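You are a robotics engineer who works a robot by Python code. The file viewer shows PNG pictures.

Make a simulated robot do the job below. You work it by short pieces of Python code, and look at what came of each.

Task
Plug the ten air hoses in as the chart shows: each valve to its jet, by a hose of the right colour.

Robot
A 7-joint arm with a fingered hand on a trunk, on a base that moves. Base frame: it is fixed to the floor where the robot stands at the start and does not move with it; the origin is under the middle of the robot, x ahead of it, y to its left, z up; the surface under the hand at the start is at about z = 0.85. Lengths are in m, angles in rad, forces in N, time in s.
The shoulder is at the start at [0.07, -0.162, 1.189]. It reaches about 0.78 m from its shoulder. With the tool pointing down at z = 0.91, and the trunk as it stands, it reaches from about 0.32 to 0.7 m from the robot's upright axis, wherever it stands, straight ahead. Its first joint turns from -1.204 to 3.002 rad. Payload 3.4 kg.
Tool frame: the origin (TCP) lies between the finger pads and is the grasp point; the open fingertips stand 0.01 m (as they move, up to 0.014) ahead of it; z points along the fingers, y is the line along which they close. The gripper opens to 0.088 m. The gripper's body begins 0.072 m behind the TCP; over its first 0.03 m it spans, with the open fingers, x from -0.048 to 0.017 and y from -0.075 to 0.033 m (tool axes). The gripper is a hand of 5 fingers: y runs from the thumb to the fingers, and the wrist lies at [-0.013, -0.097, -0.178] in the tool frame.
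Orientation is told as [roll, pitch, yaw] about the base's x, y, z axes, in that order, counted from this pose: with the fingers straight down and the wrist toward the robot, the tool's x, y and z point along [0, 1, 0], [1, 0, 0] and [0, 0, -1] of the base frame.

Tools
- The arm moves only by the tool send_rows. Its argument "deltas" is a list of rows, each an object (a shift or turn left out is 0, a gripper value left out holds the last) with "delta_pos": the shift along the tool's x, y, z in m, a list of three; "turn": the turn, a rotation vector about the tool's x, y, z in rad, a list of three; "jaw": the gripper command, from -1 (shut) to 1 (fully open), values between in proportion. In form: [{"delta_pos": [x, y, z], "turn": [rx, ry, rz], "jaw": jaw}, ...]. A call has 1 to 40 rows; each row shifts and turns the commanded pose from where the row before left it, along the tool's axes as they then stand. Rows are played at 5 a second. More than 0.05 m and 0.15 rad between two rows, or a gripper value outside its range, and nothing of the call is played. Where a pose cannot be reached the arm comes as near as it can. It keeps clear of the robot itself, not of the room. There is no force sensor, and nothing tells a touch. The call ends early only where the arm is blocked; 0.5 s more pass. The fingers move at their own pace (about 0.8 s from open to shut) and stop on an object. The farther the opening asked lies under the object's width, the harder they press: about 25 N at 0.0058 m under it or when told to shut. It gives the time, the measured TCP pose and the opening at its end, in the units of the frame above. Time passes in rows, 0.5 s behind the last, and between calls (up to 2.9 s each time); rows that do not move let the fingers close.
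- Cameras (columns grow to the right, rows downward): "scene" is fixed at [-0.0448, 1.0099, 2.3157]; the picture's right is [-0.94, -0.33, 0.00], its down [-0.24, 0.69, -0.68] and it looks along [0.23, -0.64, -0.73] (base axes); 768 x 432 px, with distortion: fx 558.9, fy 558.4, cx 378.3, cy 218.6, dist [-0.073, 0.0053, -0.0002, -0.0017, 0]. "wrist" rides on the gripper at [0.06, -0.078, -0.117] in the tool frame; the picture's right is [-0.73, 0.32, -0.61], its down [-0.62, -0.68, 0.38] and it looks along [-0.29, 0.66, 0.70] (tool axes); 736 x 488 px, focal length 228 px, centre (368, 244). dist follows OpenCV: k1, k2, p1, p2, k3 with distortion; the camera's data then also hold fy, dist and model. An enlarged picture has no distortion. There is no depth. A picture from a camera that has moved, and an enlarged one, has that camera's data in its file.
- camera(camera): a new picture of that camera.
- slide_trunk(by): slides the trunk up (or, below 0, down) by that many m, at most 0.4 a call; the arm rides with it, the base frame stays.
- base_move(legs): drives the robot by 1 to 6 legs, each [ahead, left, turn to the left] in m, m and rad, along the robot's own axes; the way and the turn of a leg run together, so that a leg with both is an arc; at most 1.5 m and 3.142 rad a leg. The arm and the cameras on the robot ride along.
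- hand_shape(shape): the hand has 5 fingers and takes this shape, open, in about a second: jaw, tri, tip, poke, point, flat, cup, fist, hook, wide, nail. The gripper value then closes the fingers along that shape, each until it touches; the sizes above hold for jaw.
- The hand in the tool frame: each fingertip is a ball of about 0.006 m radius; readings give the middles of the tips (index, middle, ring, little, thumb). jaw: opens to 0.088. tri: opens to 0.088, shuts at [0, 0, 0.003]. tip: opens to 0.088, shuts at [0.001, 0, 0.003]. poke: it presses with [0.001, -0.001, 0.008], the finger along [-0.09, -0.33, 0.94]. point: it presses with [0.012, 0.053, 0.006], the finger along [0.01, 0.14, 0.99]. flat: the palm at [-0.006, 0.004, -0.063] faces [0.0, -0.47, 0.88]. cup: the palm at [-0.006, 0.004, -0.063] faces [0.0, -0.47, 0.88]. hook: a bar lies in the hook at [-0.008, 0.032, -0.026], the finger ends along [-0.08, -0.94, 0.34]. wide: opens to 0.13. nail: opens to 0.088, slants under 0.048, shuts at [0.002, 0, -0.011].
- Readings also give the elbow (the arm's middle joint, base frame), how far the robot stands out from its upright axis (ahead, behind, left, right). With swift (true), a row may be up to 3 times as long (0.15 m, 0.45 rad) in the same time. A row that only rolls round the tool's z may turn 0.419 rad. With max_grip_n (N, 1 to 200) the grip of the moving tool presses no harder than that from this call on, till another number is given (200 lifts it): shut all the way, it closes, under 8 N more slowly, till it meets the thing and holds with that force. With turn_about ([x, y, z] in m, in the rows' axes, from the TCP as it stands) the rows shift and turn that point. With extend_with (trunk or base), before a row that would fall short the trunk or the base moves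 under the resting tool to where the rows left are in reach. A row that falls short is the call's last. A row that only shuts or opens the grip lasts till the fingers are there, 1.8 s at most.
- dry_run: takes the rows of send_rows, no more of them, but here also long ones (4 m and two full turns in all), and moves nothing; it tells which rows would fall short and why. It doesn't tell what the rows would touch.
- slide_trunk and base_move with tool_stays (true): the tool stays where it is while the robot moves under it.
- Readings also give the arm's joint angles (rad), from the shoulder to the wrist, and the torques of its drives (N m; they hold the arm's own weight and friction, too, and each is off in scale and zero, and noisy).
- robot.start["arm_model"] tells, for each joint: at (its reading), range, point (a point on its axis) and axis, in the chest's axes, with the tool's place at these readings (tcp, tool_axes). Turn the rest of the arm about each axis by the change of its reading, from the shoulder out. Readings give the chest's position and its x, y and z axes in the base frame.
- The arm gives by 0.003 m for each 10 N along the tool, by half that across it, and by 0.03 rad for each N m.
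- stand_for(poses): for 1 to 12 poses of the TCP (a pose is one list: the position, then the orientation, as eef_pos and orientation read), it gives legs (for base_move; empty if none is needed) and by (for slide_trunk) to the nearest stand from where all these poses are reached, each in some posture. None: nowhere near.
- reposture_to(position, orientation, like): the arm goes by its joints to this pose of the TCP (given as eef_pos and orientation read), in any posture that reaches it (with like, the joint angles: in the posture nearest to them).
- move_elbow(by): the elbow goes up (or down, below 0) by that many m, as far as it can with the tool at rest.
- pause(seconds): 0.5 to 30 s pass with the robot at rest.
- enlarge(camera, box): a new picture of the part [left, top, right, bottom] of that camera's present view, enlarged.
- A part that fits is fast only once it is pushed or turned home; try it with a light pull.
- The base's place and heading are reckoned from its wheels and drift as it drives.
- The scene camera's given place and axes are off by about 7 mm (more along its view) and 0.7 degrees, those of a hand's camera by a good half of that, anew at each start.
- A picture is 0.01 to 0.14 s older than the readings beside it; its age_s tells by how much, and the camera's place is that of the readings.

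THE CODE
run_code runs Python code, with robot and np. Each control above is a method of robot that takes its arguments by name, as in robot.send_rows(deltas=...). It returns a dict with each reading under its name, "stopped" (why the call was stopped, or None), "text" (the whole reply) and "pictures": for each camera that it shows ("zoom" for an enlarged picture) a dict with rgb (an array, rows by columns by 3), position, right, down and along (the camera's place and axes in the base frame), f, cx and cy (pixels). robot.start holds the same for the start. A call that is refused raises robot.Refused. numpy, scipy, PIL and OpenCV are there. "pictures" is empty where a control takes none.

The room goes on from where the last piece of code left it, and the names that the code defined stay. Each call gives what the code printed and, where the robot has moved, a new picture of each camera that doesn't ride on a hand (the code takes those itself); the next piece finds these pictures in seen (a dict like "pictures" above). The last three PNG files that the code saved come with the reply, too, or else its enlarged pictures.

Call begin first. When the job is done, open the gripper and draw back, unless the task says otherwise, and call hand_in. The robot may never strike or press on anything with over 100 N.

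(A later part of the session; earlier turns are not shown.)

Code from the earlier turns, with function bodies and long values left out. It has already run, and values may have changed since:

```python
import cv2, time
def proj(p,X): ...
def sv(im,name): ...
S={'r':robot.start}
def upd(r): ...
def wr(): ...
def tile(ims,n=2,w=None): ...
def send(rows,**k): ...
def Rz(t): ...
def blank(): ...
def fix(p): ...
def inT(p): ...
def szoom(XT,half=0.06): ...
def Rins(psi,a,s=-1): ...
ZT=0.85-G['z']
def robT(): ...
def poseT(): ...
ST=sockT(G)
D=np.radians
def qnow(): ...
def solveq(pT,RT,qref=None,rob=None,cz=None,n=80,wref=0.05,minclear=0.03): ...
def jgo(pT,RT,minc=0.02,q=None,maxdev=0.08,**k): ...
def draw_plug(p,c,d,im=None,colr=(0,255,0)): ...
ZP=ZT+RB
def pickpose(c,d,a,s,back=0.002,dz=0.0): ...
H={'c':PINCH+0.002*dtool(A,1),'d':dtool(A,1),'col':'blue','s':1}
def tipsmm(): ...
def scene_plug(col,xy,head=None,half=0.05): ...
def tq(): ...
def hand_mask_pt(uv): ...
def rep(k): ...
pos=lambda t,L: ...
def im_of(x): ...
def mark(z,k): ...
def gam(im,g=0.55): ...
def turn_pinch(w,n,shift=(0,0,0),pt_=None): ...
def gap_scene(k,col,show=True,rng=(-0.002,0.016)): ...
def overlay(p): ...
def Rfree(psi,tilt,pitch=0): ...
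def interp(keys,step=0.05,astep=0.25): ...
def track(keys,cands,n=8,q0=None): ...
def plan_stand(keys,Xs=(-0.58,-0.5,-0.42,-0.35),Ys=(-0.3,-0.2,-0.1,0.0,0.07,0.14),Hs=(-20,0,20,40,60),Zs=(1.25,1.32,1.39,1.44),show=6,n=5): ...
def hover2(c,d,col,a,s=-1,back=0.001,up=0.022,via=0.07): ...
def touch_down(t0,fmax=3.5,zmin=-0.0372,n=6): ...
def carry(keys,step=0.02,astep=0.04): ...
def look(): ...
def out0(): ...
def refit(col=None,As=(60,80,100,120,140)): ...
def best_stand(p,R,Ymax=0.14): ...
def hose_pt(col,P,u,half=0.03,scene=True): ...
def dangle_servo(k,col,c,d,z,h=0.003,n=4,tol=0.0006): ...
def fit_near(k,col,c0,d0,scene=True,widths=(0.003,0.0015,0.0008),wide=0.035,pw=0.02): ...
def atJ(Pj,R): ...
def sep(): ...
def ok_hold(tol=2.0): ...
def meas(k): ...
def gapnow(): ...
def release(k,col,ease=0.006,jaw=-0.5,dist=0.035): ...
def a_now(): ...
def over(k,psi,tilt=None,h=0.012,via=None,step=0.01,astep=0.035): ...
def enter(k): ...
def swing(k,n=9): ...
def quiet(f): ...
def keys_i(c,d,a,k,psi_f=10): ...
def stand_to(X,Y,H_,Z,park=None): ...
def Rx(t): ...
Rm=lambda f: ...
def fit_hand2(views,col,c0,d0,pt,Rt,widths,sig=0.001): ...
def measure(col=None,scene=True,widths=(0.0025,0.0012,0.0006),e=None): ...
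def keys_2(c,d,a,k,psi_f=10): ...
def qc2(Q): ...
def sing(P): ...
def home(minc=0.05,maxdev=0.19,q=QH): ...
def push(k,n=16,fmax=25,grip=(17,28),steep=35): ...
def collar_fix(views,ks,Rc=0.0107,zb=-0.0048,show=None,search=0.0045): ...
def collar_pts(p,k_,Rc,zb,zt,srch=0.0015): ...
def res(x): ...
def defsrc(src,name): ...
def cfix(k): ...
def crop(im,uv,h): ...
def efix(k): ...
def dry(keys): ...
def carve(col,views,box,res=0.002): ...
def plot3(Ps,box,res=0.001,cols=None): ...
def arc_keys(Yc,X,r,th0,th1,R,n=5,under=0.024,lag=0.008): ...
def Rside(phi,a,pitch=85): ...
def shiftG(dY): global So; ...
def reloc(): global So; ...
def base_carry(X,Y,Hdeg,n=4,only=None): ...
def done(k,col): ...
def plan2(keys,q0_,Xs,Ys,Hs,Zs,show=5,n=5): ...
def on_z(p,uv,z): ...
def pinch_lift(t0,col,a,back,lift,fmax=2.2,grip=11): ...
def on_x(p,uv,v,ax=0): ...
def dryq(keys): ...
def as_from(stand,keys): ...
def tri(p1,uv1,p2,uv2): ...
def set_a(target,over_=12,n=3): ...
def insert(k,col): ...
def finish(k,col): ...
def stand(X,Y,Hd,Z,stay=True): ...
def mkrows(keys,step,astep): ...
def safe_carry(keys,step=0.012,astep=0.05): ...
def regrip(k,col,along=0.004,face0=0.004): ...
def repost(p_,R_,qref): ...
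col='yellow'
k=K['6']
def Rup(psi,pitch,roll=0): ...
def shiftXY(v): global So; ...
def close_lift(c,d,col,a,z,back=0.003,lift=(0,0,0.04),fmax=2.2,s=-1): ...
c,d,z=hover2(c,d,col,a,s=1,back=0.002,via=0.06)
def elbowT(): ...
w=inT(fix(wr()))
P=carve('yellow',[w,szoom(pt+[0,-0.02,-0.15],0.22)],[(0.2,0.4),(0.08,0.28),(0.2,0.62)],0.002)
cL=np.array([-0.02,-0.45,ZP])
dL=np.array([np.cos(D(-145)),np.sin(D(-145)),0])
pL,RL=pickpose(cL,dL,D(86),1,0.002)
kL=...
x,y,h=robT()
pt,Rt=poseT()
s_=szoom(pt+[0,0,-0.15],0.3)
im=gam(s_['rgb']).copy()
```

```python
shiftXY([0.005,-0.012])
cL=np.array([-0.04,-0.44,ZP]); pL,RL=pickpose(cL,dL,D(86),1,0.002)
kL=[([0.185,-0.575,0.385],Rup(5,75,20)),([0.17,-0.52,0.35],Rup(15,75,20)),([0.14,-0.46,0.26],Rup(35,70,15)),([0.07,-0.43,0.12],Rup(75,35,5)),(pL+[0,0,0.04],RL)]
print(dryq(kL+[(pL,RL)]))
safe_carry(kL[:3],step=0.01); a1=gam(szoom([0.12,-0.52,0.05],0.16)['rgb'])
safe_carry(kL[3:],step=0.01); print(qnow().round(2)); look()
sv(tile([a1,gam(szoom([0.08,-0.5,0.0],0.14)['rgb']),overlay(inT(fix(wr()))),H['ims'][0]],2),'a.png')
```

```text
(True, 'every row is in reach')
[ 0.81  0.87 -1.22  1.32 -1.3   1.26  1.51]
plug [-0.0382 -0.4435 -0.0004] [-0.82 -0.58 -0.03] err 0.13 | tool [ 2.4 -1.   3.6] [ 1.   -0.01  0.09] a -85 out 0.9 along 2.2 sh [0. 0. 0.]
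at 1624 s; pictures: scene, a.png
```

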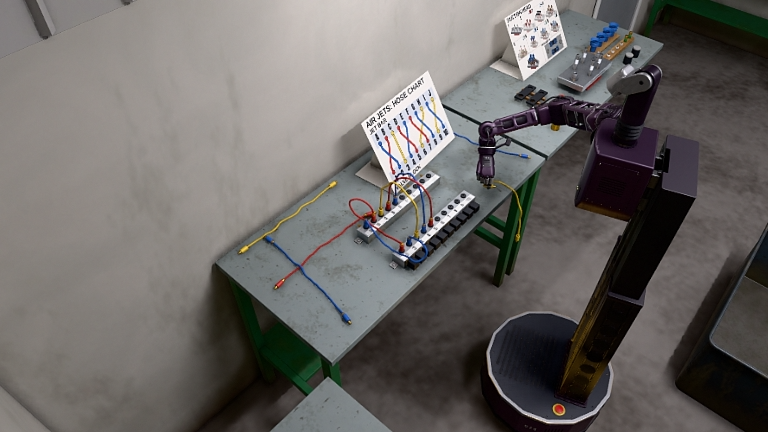

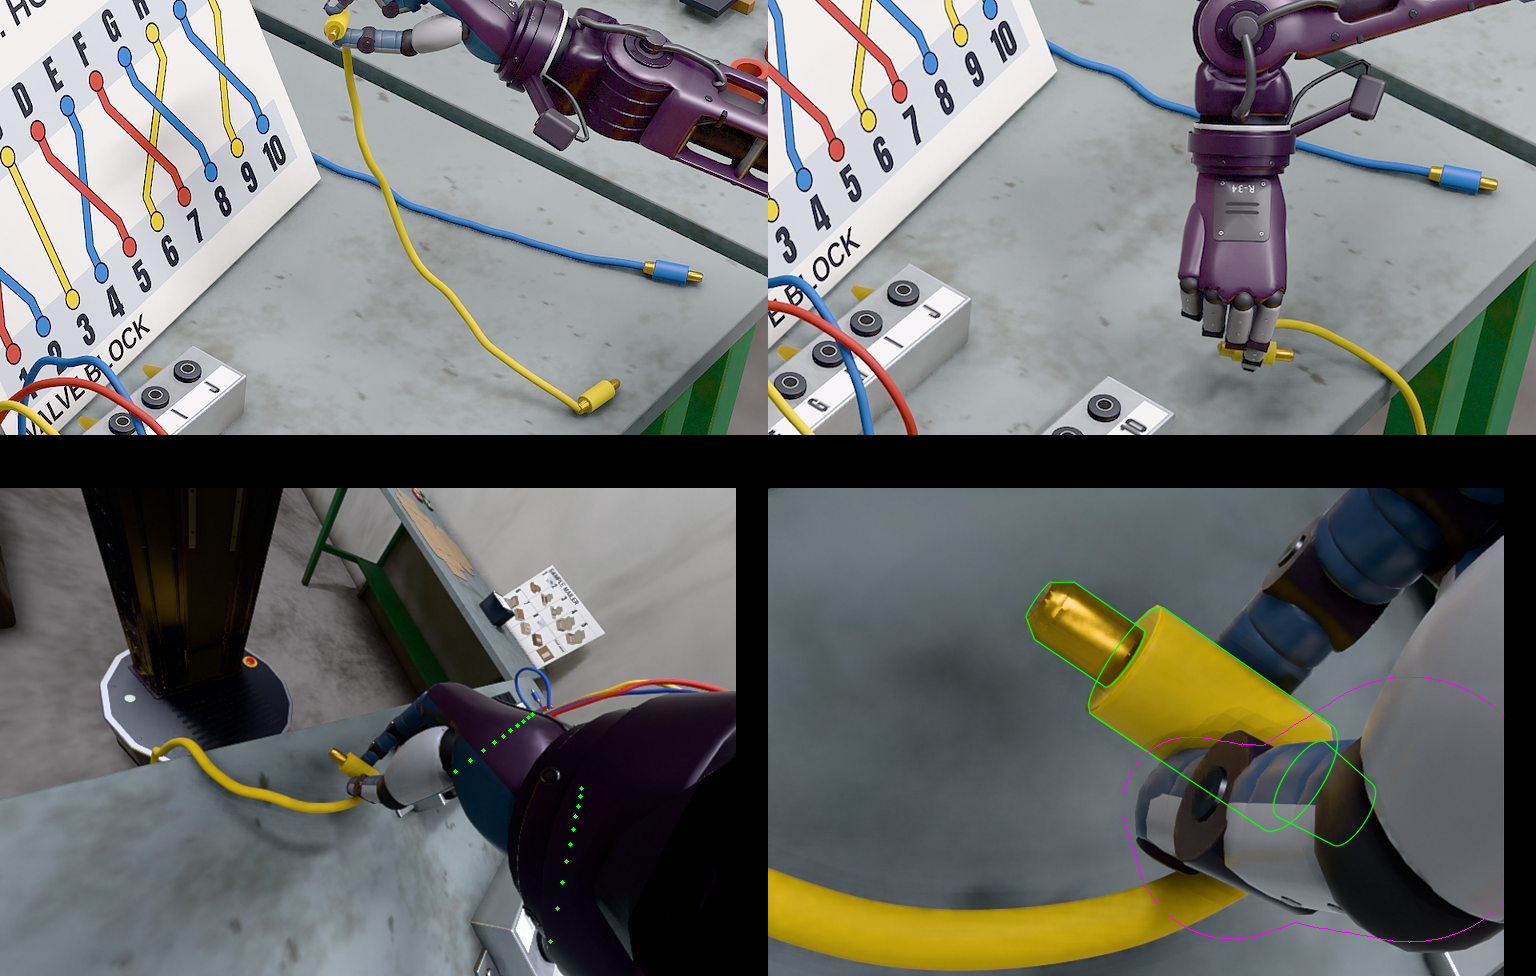

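```python
keys=[([-0.05,-0.47,0.12],Rup(85,25,0)),([-0.07,-0.49,0.27],Rup(50,60,10)),([-0.07,-0.49,0.42],Rup(30,70,15))]
print(dryq(keys+[([0.2,-0.6,0.42],Rup(5,75,20))]))
safe_carry(keys[:2],step=0.01); print(qnow().round(2),sep()); a1=gam(szoom([-0.08,-0.48,0.05],0.2)['rgb'])
sv(a1,'a.png')
```

```text
(False, 'would fall short: row 8, 9, 10 (row 8: joint 4 at its end (1 is at the shoulder); short by 0.024 m and 0.07 rad; another posture of the arm reaches th')
[ 0.26  1.82 -1.21  2.34  1.45  1.   -0.16] 0.021213674834879508
at 1633 s; pictures: scene, a.png
```

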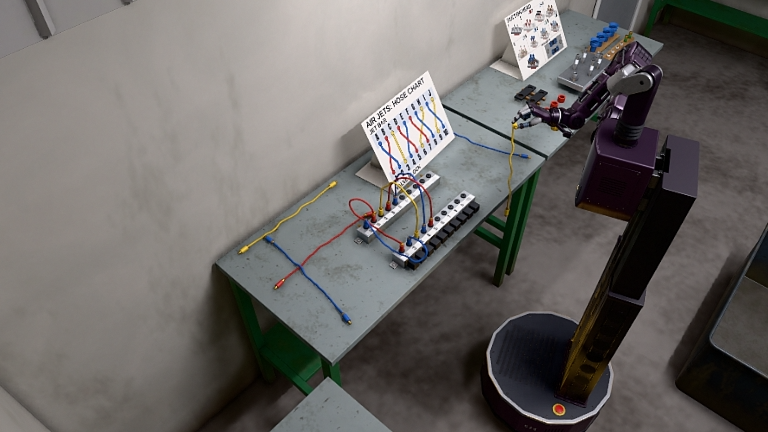

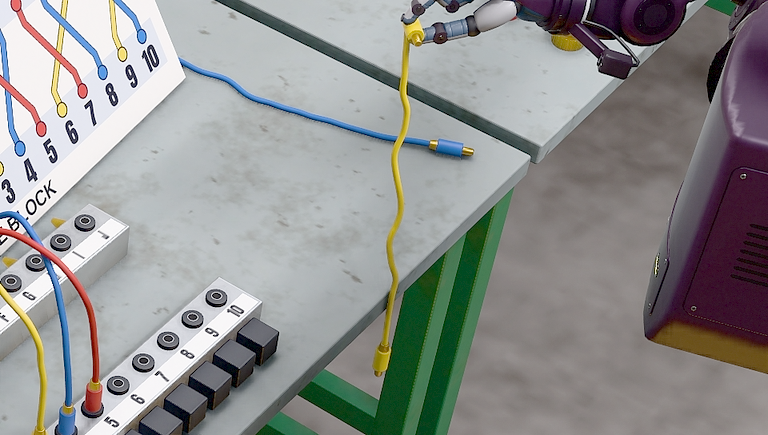

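```python
for i in range(3): upd(robot.slide_trunk(by=0.043))
print(poseT()[0].round(3),sep())
keys=[([0.03,-0.52,0.41],Rup(35,65,12)),([0.2,-0.60,0.41],Rup(5,72,20))]
print(dryq(keys))
kL=[([0.205,-0.605,0.375],Rup(5,72,20)),([0.13,-0.55,0.355],Rup(15,72,18)),([0.05,-0.48,0.29],Rup(35,60,12)),([-0.02,-0.43,0.19],Rup(70,35,5))]
cL=np.array([-0.05,-0.42,ZP]); pL,RL=pickpose(cL,dL,D(86),1,0.002)
kL+=[(pL+[0,0,0.08],RL),(pL,RL)]
print(dryq(keys+kL))
sv(gam(szoom([-0.08,-0.48,0.1],0.25)['rgb']),'a.png')
```

```text
[-0.07  -0.493  0.4  ] 0.021213674834879508
(True, 'every row is in reach')
(False, 'would fall short: row 19 (row 19: the arm is stretched; short by 0.013 m and 0.0 rad; the last pose is in reach with the trunk moved by -0.1 m; with e')
at 1637 s; pictures: scene, a.png
```

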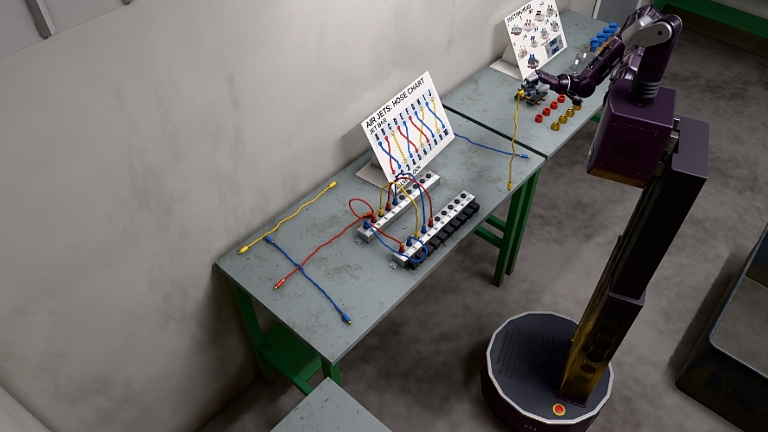

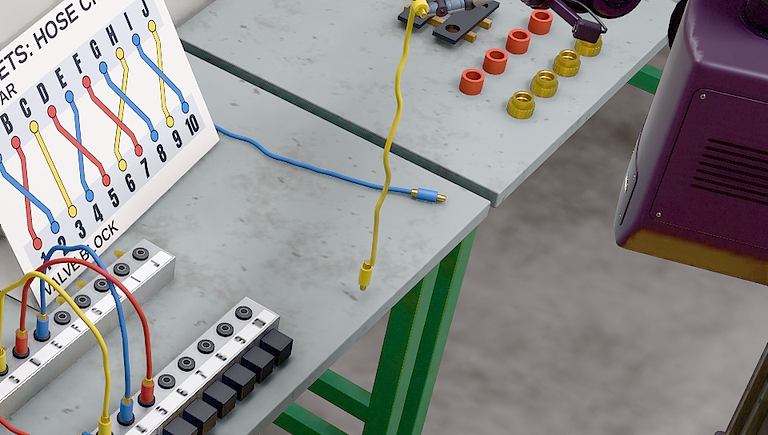

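```python
safe_carry(keys,step=0.01); print(qnow().round(2))
upd(robot.slide_trunk(by=-0.1,tool_stays=True)); upd(robot.pause(seconds=4.0)); print(qnow().round(2),dryq(kL))
a0=gam(szoom([0.2,-0.6,0.0],0.08)['rgb'])
safe_carry([([0.205,-0.605,0.37],None)],step=0.005); a1=gam(szoom([0.2,-0.6,0.0],0.08)['rgb'])
safe_carry([([0.13,-0.55,0.35],Rup(15,72,18))],step=0.008); a2=gam(szoom([0.2,-0.6,0.0],0.08)['rgb'])
sv(tile([a0,a1,a2],2),'a.png')
```

```text
[ 0.61  1.2  -0.95  1.63  2.24  0.98 -0.67]
[ 0.76  1.31 -0.87  1.78  2.52  0.92 -0.92] (True, 'every row is in reach')
at 1661 s; pictures: scene, a.png
```

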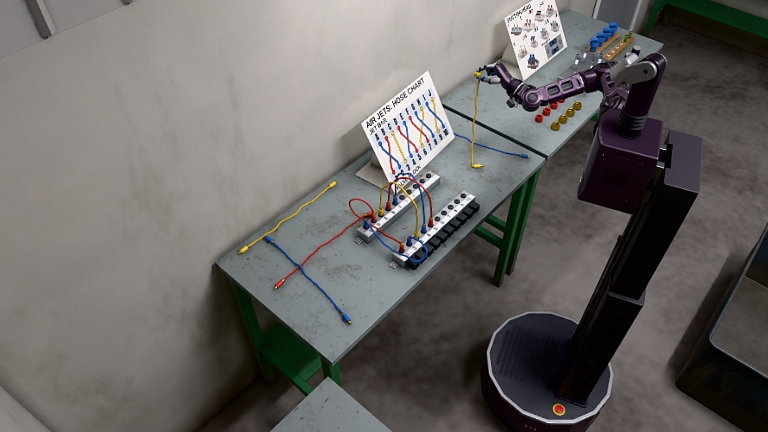

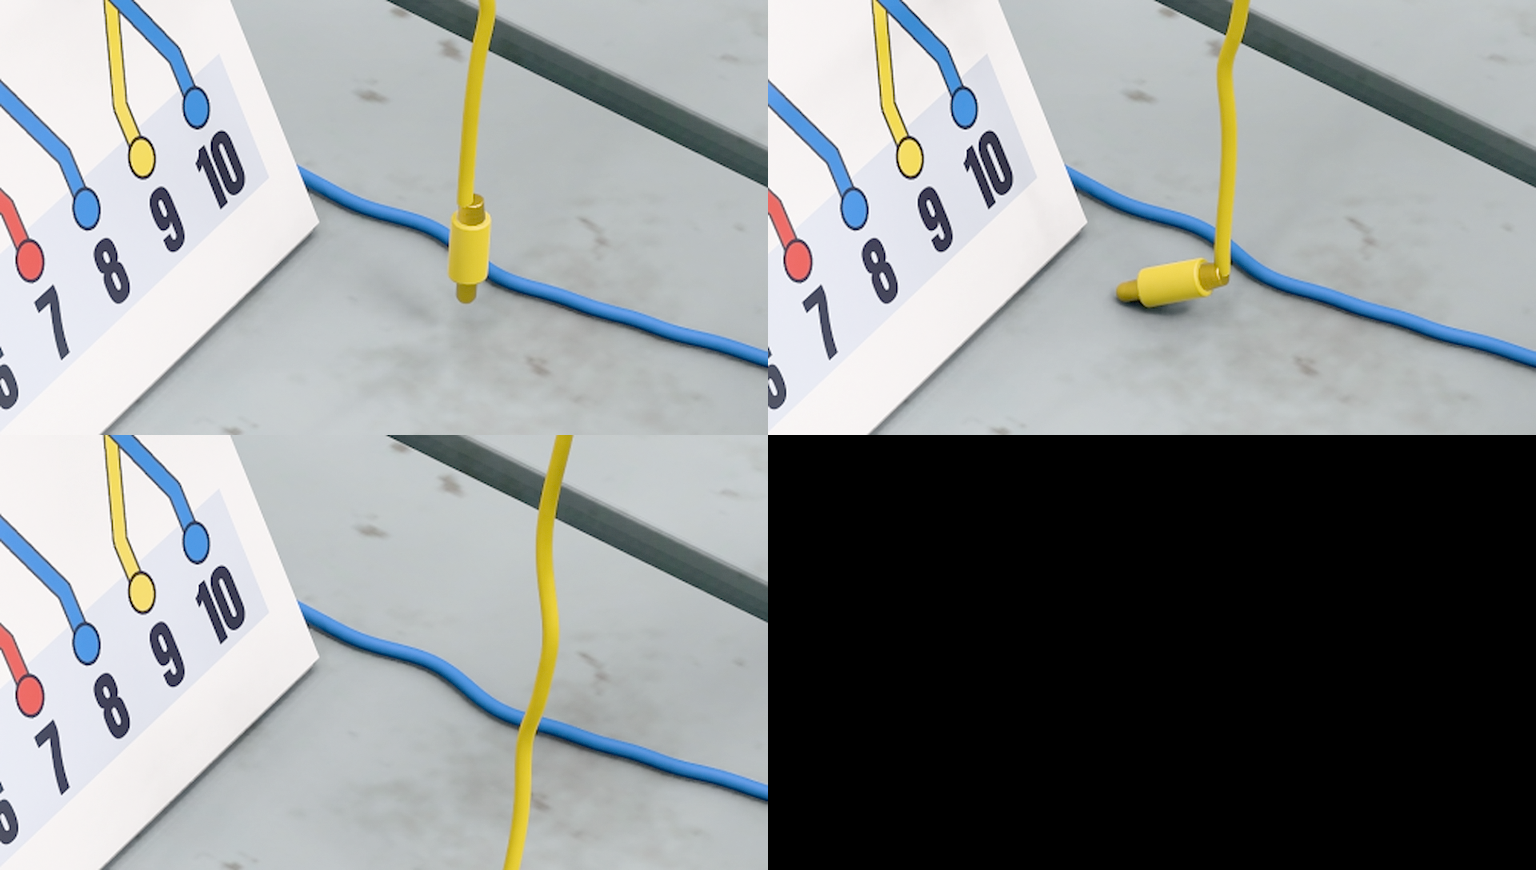

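```python
a0=gam(szoom([0.12,-0.55,0.0],0.1)['rgb'])
safe_carry([([0.215,-0.6,0.36],Rup(15,72,18))],step=0.008); upd(robot.pause(seconds=2.0)); a1=gam(szoom([0.15,-0.57,0.0],0.1)['rgb'])
safe_carry([([0.11,-0.52,0.345],None),([0.05,-0.475,0.29],None)],step=0.045); upd(robot.pause(seconds=1.0))
print(qnow().round(2),sep())
sv(tile([a0,a1,gam(szoom([0.12,-0.55,0.08],0.2)['rgb'])],2),'a.png')
```

```text
[ 0.35  1.2  -1.    2.2   2.08  1.32 -0.91] 0.02086240638085645
at 1671 s; pictures: scene, a.png
```

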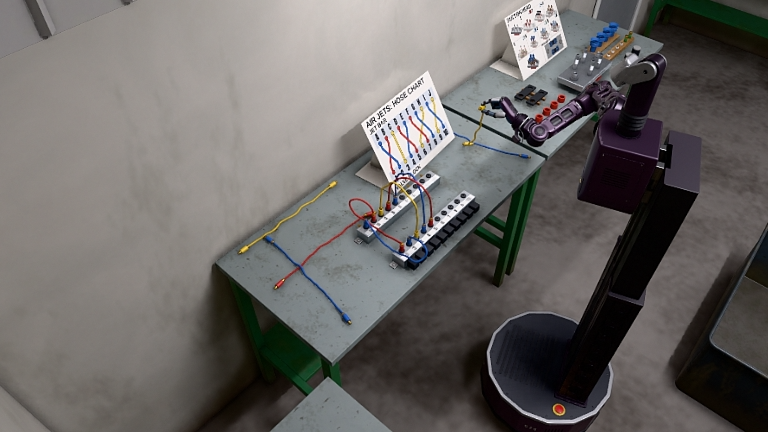

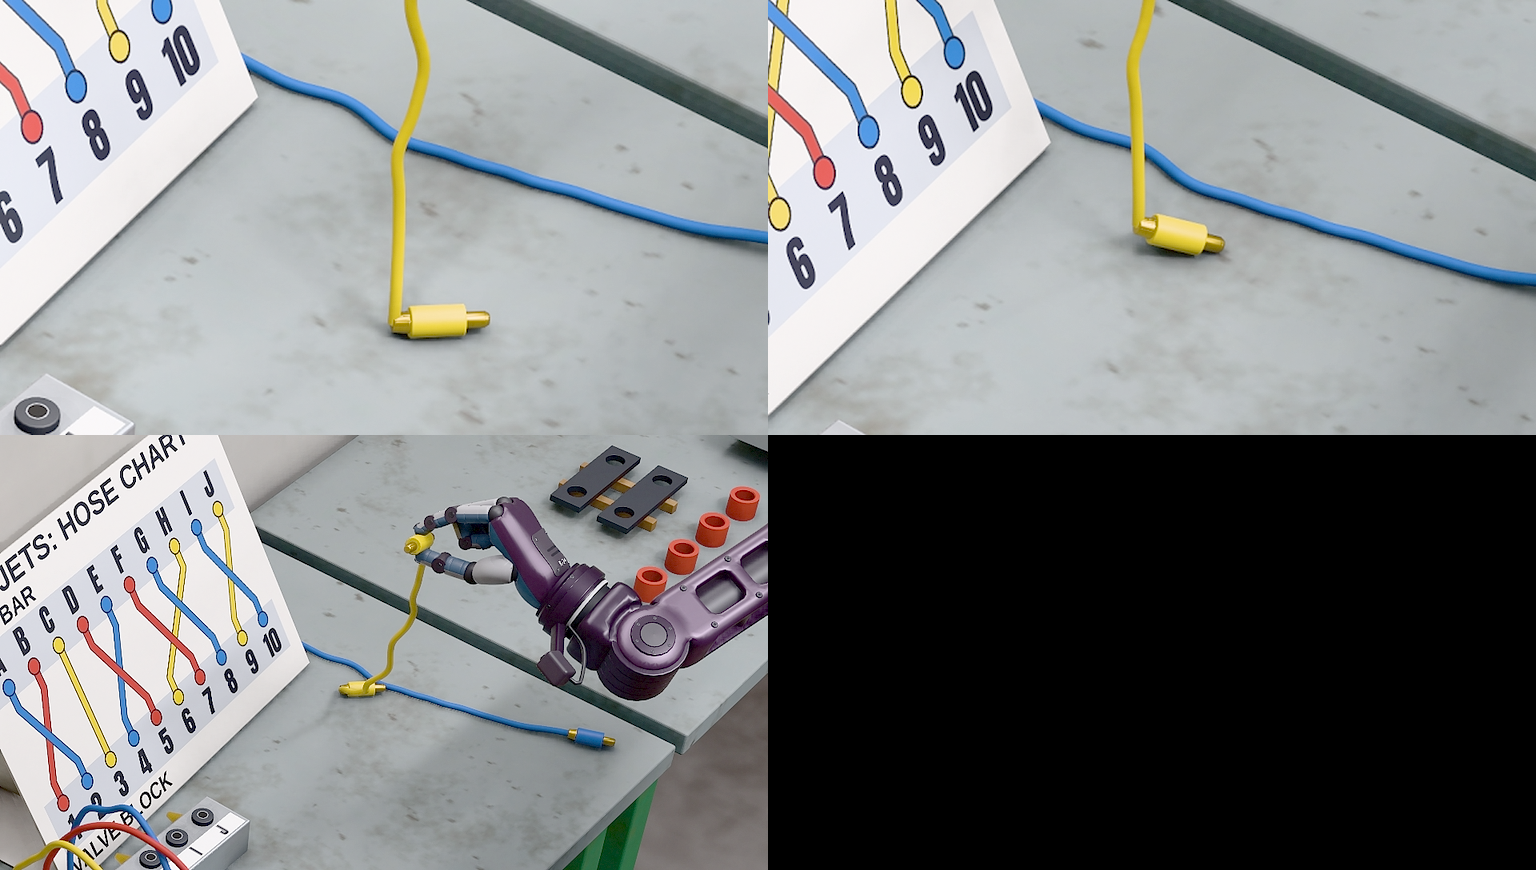

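```python
kk=[([-0.02,-0.43,0.19],Rup(70,35,5)),(pL+[0,0,0.08],RL),(pL+[0,0,0.02],RL)]
print(dryq(kk+[(pL,RL)]))
safe_carry(kk,step=0.012); print(qnow().round(2)); look()
pt,Rt=poseT(); s_=szoom([0.07,-0.52,0.0],0.15); im=gam(s_['rgb']).copy()
sv(tile([im,draw_plug(szoom(pt,0.05),H['cw'],H['dw'])],2),'a.png')
```

```text
(True, 'every row is in reach')
[ 1.06  0.77 -1.82  1.19 -0.91  0.96  1.31]
plug [-0.0486 -0.4236 -0.0205] [-0.82 -0.55 -0.14] err 0.10 | tool [ 3.3 -1.3  3.4] [0.98 0.02 0.2 ] a -79 out 0.3 along 3.1 sh [0. 0. 0.]
at 1684 s; pictures: scene, a.png
```

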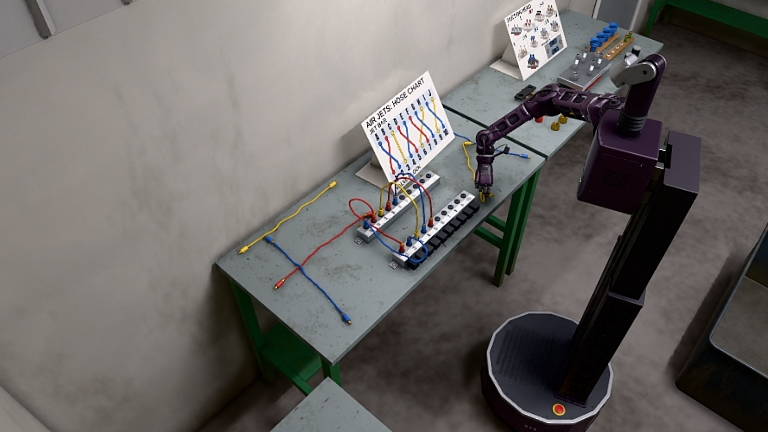

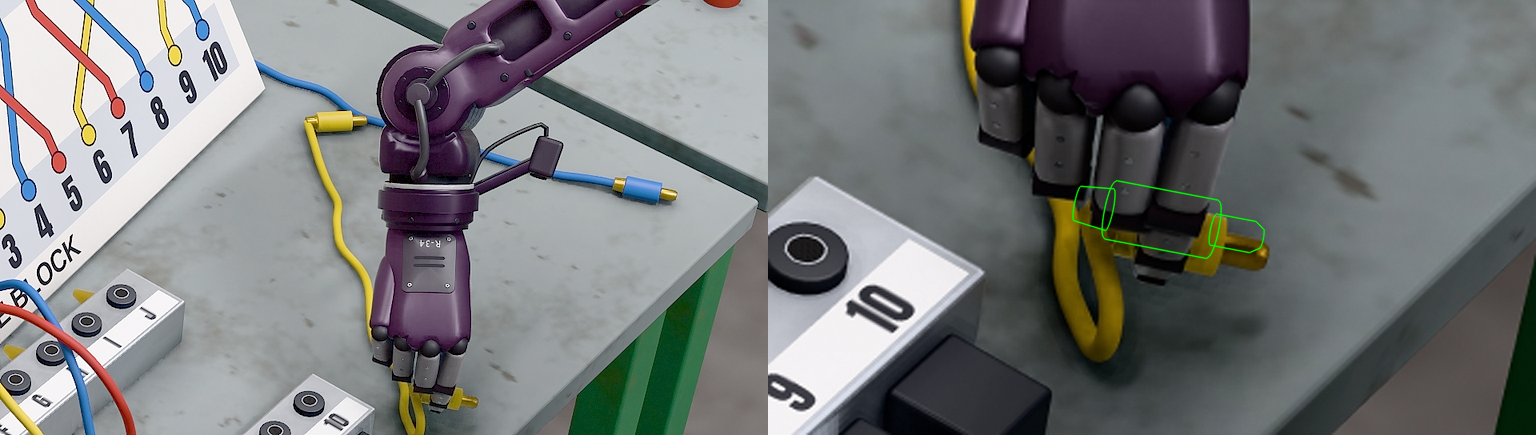

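```python
safe_carry([([-0.07,-0.41,0.04],None),([-0.125,-0.39,0.03],None),([-0.125,-0.40,-0.01],None)],step=0.008); a0=gam(szoom([0.03,-0.5,0.0],0.15)['rgb']); print(sep())
safe_carry([([-0.05,-0.435,-0.022],None)],step=0.006); look()
pt,Rt=poseT()
sv(tile([a0,gam(szoom([0.05,-0.52,0.0],0.15)['rgb']),draw_plug(szoom(pt,0.05),H['cw'],H['dw']),wr()['rgb']],2),'a.png')
```

```text
0.021653637107885596
plug [-0.0511 -0.4391 -0.0236] [-0.77 -0.64  0.02] err 0.14 | tool [ 3.1 -1.8  2.6] [ 1.   -0.08  0.05] a -87 out -0.1 along 2.9 sh [0. 0. 0.]
at 1693 s; pictures: scene, a.png
```

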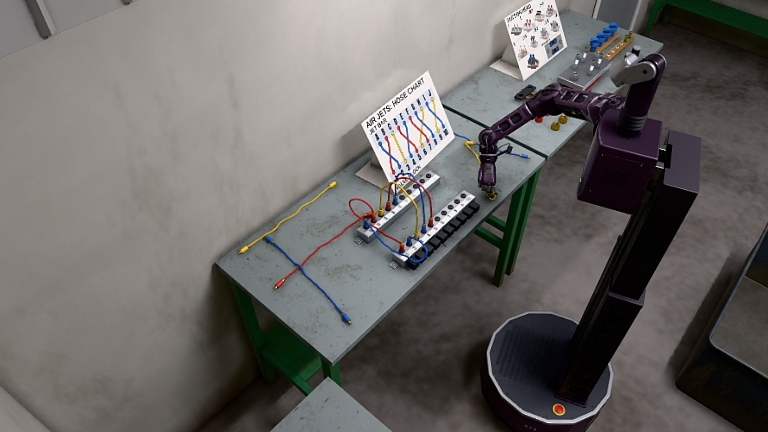

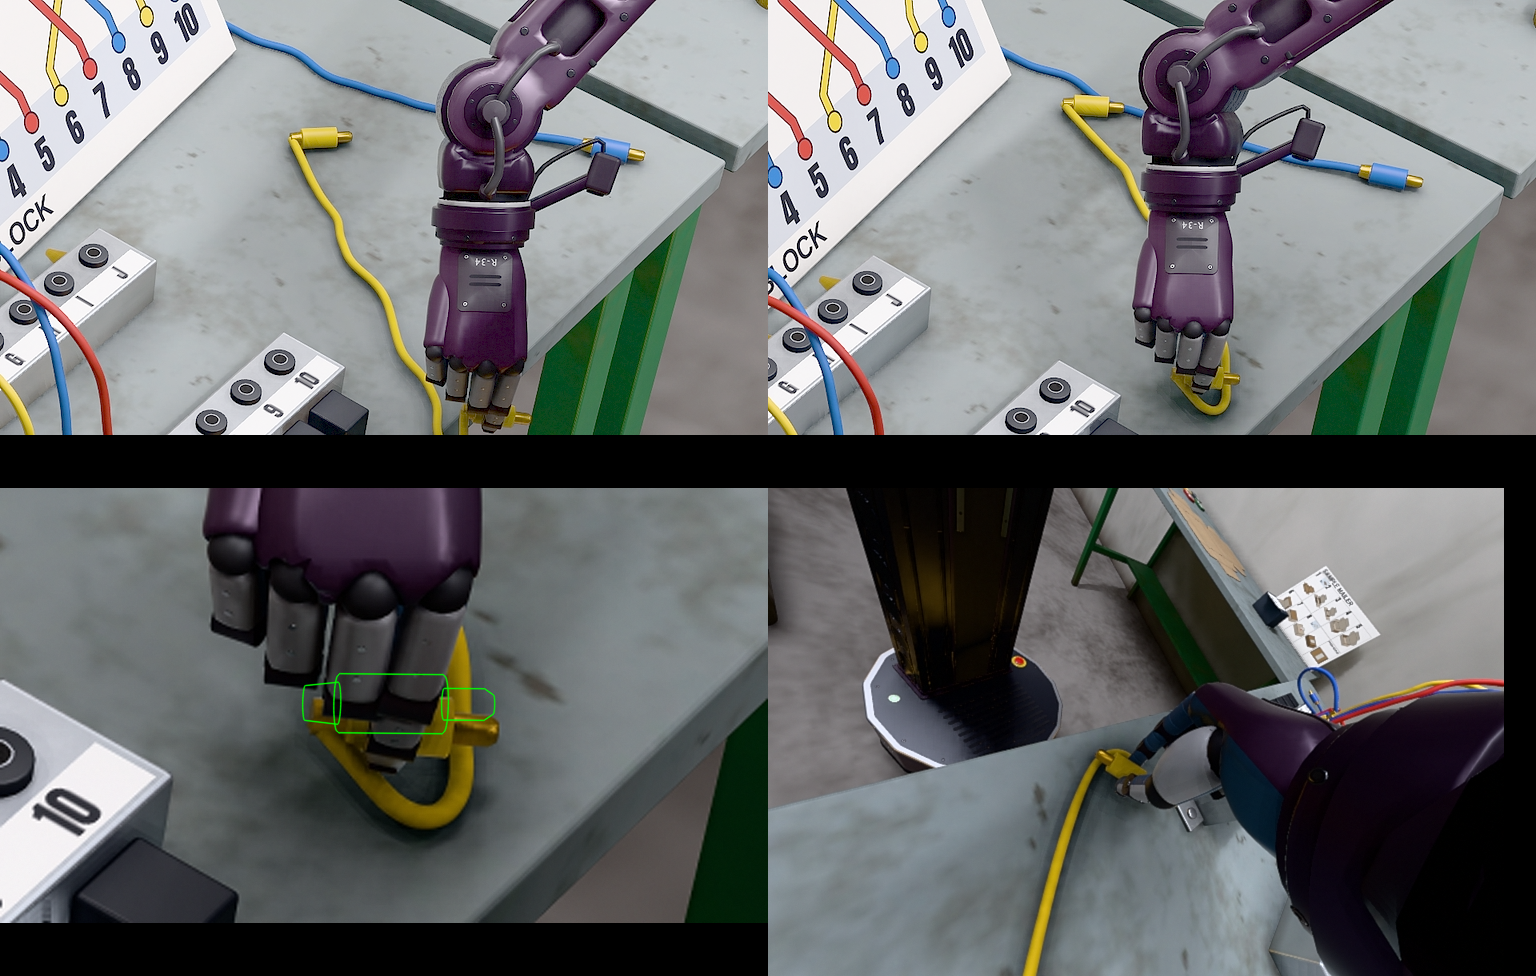

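```python
kk=[([0.0,-0.47,0.12],Rup(95,20,0)),([0.1,-0.53,0.3],Rup(60,50,10)),([0.17,-0.58,0.42],Rup(50,55,10))]
print(dryq(kk))
safe_carry(kk,step=0.015,astep=0.06); upd(robot.pause(seconds=3.0)); print(qnow().round(2),sep()); look()
pt,Rt=poseT()
sv(tile([gam(szoom(pt+[0,0,-0.2],0.25)['rgb']),gam(szoom(pt+[0,0,-0.03],0.07)['rgb']),wr()['rgb']],2),'a.png')
```

```text
(True, 'every row is in reach')
[ 1.2   1.43 -1.16  1.35 -0.06  0.54  1.72] 0.006860029154456998
plug [ 0.1757 -0.5974  0.4228] [-0.1   0.94 -0.33] err 0.12 | tool [-16.   -0.5  -9.7] [ 0.69 -0.01  0.72] a -44 out 3.3 along -20.1 sh [0. 0. 0.]
at 1704 s; pictures: scene, a.png
```

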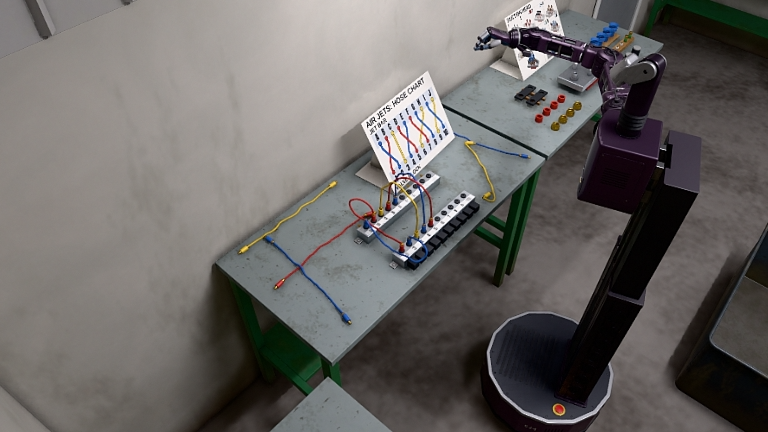

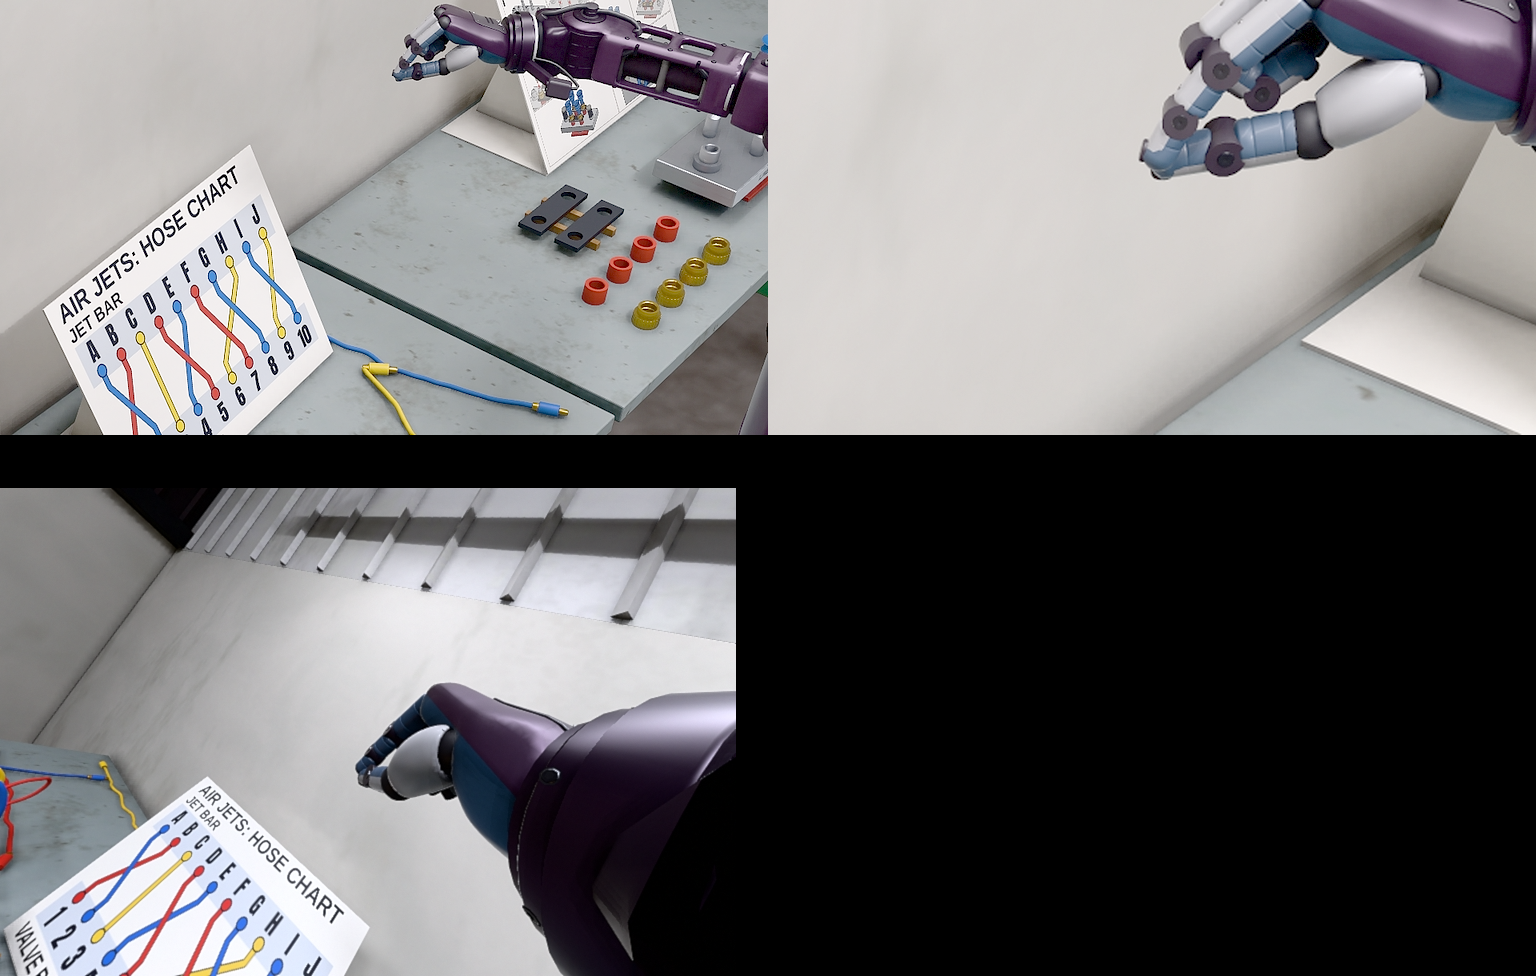

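```python
sv(tile([gam(szoom([-0.03,-0.45,-0.04],0.05)['rgb']),gam(szoom([0.07,-0.53,-0.04],0.14)['rgb'])],2),'a.png')
```

```text
at 1704 s; pictures: a.png
```

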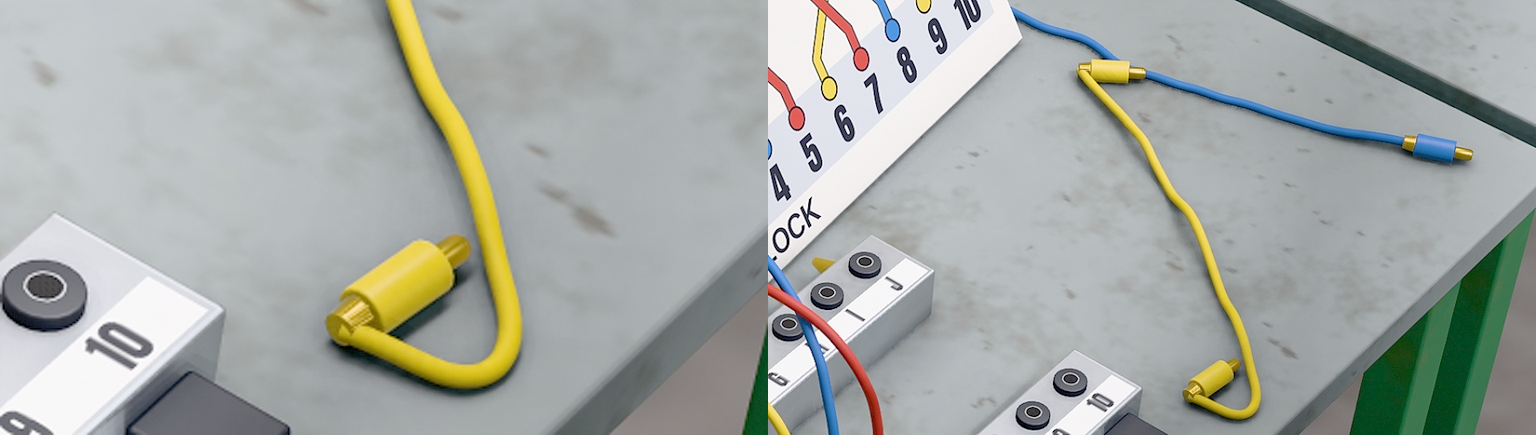

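```python
c,d,hs=scene_plug(col,(-0.035,-0.43),D(-90))
a=D(60); pg,Rg=pickpose(c,d,a,-1,0.003)
k6=[(pg,Rg),(pg+[0,0,0.04],Rg),([-0.03,-0.33,0.08],Rins(D(10),D(20))),(ST[k]+[0,0,0.035],Rins(D(12),D(55))),(ST[k]+[0,0,0.01],Rins(D(12),D(33)))]
st,qs=plan_stand(k6,Xs=(-0.62,-0.55,-0.48),Ys=(-0.4,-0.3,-0.2,-0.1),Hs=(-15,0,15),Zs=(1.28,1.35,1.42),show=4)
sv(draw_plug(hs,c,d),'a.png')
```

```text
scene plug [-0.0461 -0.4297 -0.0381] [-0.134 -0.991  0.   ] 0.17
here [33.49 40.   23.11 26.99]
[-0.48 -0.1 ] 0 1.42 score 0.89 worst 0.53 [ 0.05  0.35 -0.27  1.27 -0.45 -0.84  0.55] [ 0.43  0.56 -0.94  1.18  1.44 -0.4  -0.05]
[-0.48 -0.1 ] 15 1.42 score 1.15 worst 0.68 [-0.19  0.43 -0.01  1.38 -0.41 -0.84  0.63] [ 0.07  0.69 -0.49  1.33  1.38 -0.42 -0.04]
[-0.55 -0.2 ] 15 1.42 score 1.23 worst 0.75 [ 0.1   0.22 -0.07  1.18 -0.59 -0.93  0.59] [ 0.43  0.48 -0.76  1.03  1.25 -0.39  0.14]
[-0.55 -0.1 ] 0 1.35 score 1.37 worst 0.94 [ 0.91  0.75 -1.74  1.32  0.2  -1.05  1.3 ] [ 0.7   0.58 -1.1   1.14  1.51 -0.48  0.09]
at 1704 s; pictures: a.png
```

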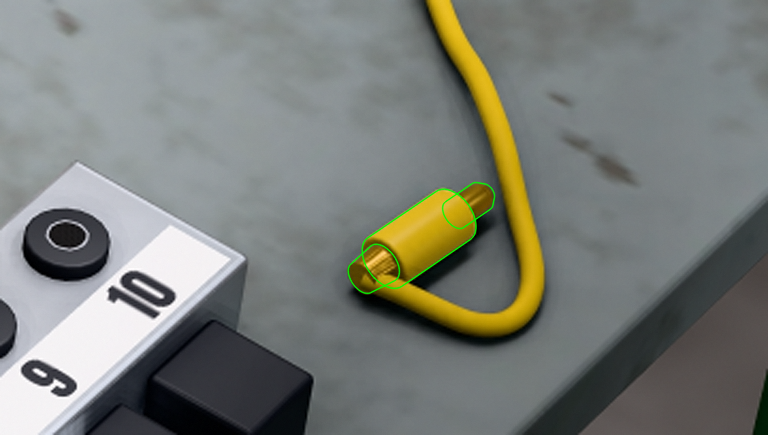

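```python
safe_carry([([0.05,-0.6,0.24],Rins(D(15),D(0)))],step=0.03,astep=0.12); print(qnow().round(2))
stand(-0.49,-0.11,0,1.41,stay=False)
repost([0.0,-0.45,0.12],Rins(D(0),D(0)),[0.3,0.7,-0.7,1.6,0.2,-0.9,0.8])
p=reloc(); a0=overlay(inT(fix(wr())))
send([{'jaw':-0.55}],max_grip_n=11)
print(dryq(k6))
c,d,z=hover2(c,d,col,a,back=0.003,via=0.06)
sv(tile([a0,draw_plug(z,c,d)],2),'a.png')
```

```text
[-0.5   2.36 -0.37  1.94 -0.25 -0.09  2.59]
base [-0.4945 -0.1076 -0.0023] None
chest 1.409 [-0.49  2.36 -0.37  1.94 -0.27 -0.09  2.62] [-0.048 -0.512  0.298]
to [ 0.39  1.06 -0.72  1.63  0.75 -0.77  0.55]
jgo q [ 0.39  1.06 -0.72  1.63  0.75 -0.77  0.55] margin 0.65 dev 0.144 clear ('valve', 0.138)
Traceback (most recent call last):
  File "code300", line 3, in <module>
    repost([0.0,-0.45,0.12],Rins(D(0),D(0)),[0.3,0.7,-0.7,1.6,0.2,-0.9,0.8])
    ~~~~~~^^^^^^^^^^^^^^^^^^^^^^^^^^^^^^^^^^^^^^^^^^^^^^^^^^^^^^^^^^^^^^^^^^
  File "code275", line 3, in repost
    qq=solveq(np.array(p_,float),R_,qref=np.array(qref,float),wref=1.0)[0]; print('to',qq.round(2)); jgo(np.array(p_,float),R_,q=qq,maxdev=0.12); print(qnow().round(2))
                                                                                                     ~~~^^^^^^^^^^^^^^^^^^^^^^^^^^^^^^^^^^^^^^^^
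  File "code25", line 26, in jgo
    if min(pc.values())<minc or dev>maxdev: raise RuntimeError('path: %s dev %.3f'%(pc,dev))
                                            ^^^^^^^^^^^^^^^^^^^^^^^^^^^^^^^^^^^^^^^^^^^^^^^^
RuntimeError: path: {'table': 0.157, 'valve': 0.138, 'jet': 0.177, 'wall': 0.432, 'ltable': 0.865, 'chart': 0.245} dev 0.144
at 1712 s; pictures: scene
```

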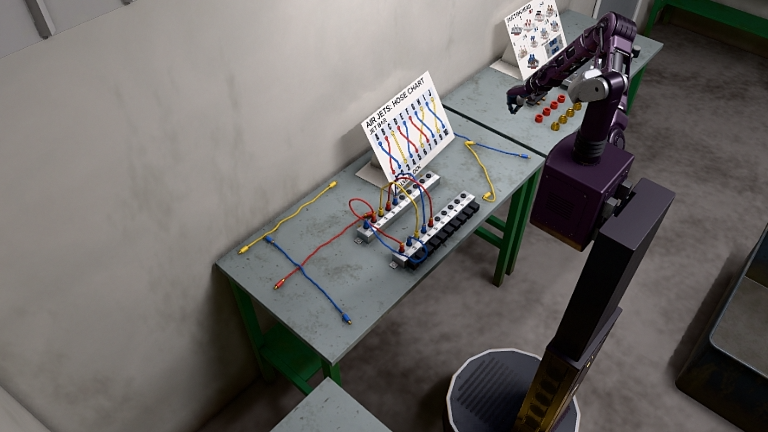

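```python
def repost(p_,R_,qref,maxdev=0.19,minc=0.08):
    qq=solveq(np.array(p_,float),R_,qref=np.array(qref,float),wref=1.0)[0]; jgo(np.array(p_,float),R_,q=qq,maxdev=maxdev,minc=minc); print(qnow().round(2))
repost([0.0,-0.47,0.13],Rins(D(0),D(0)),[0.3,0.7,-0.7,1.6,0.2,-0.9,0.8])
p=reloc(); a0=overlay(inT(fix(wr())))
send([{'jaw':-0.55}],max_grip_n=11)
print(dryq(k6))
c,d,z=hover2(c,d,col,a,back=0.003,via=0.06)
sv(tile([a0,draw_plug(z,c,d)],2),'a.png')
```

```text
jgo q [ 0.4   1.1  -0.7   1.6   0.83 -0.75  0.48] margin 0.67 dev 0.142 clear ('valve', 0.158)
[ 0.42  1.1  -0.73  1.6   0.83 -0.75  0.49]
matches [9, 7, 8]
moved 0.1 -9.1 mm
localized ['7', '8', '9', '10', 'F', 'G', 'H', 'I', 'J'] res 0.02 shift [ 0.   0.  -0.9] turn [ 0.   2.3 -0. ]
(True, 'every row is in reach')
plug [-0.0473 -0.4277 -0.0381] [-0.127 -0.992  0.   ] 0.07 q [ 0.27  0.65 -0.86  1.39 -0.21 -1.08  0.92]
at 1718 s; pictures: scene, a.png
```

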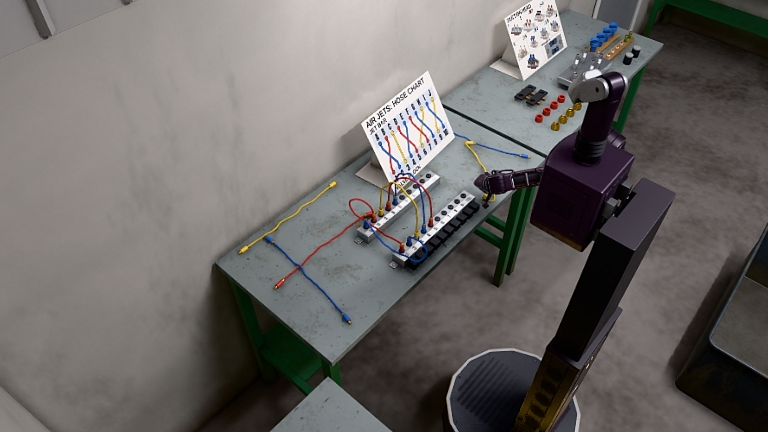

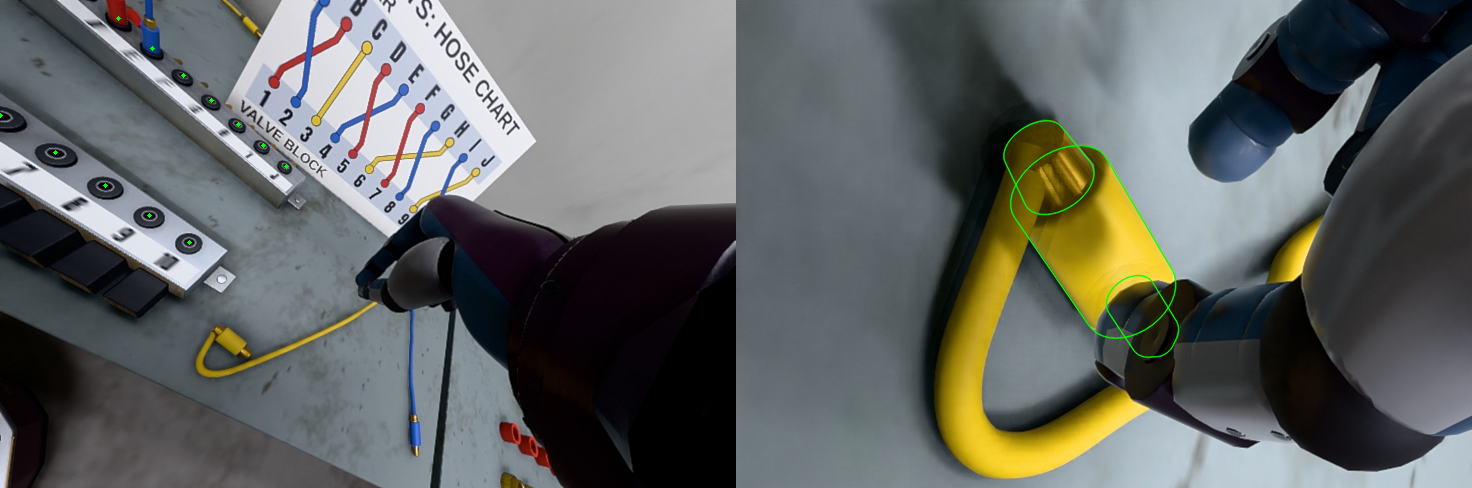

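```python
pts=np.array([on_z(z,uv,ZT+0.004) for uv in [(292,180),(268,235),(243,290),(224,350),(222,405),(240,445),(285,455),(340,432),(385,405)]])
n_=np.cross([0,0,1.],d); n_*=np.sign(n_@(pts[3]-c))
loc=np.c_[(pts-c)@d,(pts-c)@n_]*1000; print(loc.round(1))
from scipy.interpolate import interp1d
cur=interp1d(np.arange(len(loc)),loc,axis=0)(np.linspace(0,len(loc)-1,100))
for al in (-3,0,2,4,6):
    print(al,[round(float(np.linalg.norm(cur-[al,l],axis=1).min()),1) for l in (13,14.5,16,18)])
print(tipsmm()); blank()
```

```text
[[-15.    1.3]
 [-14.    9.7]
 [-13.1  17.8]
 [-10.9  25.1]
 [ -6.4  30.1]
 [  0.2  31.8]
 [  9.6  27.9]
 [ 19.   19.2]
 [ 26.8  10.1]]
-3 [10.5, 10.4, 10.2, 9.6]
0 [13.5, 13.4, 13.1, 12.5]
2 [15.5, 15.0, 13.9, 12.1]
4 [14.7, 13.6, 12.5, 11.1]
6 [13.4, 12.3, 11.2, 9.7]
[[-0.3, 16.4, 4.5], [-6.3, -3.0, -39.5], [-0.1, -17.0, 2.0]]
at 1718 s; pictures: n.png
```

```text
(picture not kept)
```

```python
close_lift(c,d,col,a,z,back=0.001,lift=(0.0,0.0,0.03))
sv(tile([H['ims'][0],gam(szoom(poseT()[0],0.07)['rgb'])],2),'a.png')
```

```text
z -0.0327 fz 0.3
 z -0.0336 fz 1.3
 z -0.0354 fz 1.6
 z -0.0355 fz 4.9
 eased 1.7
[[1.2, 9.7, 2.3], [-6.9, -3.0, -42.1], [-0.6, -11.9, 2.0]]
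plug [-0.044  -0.4287 -0.0081] [-0.12 -0.99  0.01] err 0.09 | tool [-0.3 -0.7  2.7] [-0.87  0.01  0.5 ] a 60 out -0.2 along 0.6 sh [0. 0. 0.] 
(np.float64(0.4), np.float64(1.5))
at 1724 s; pictures: scene, a.png
```

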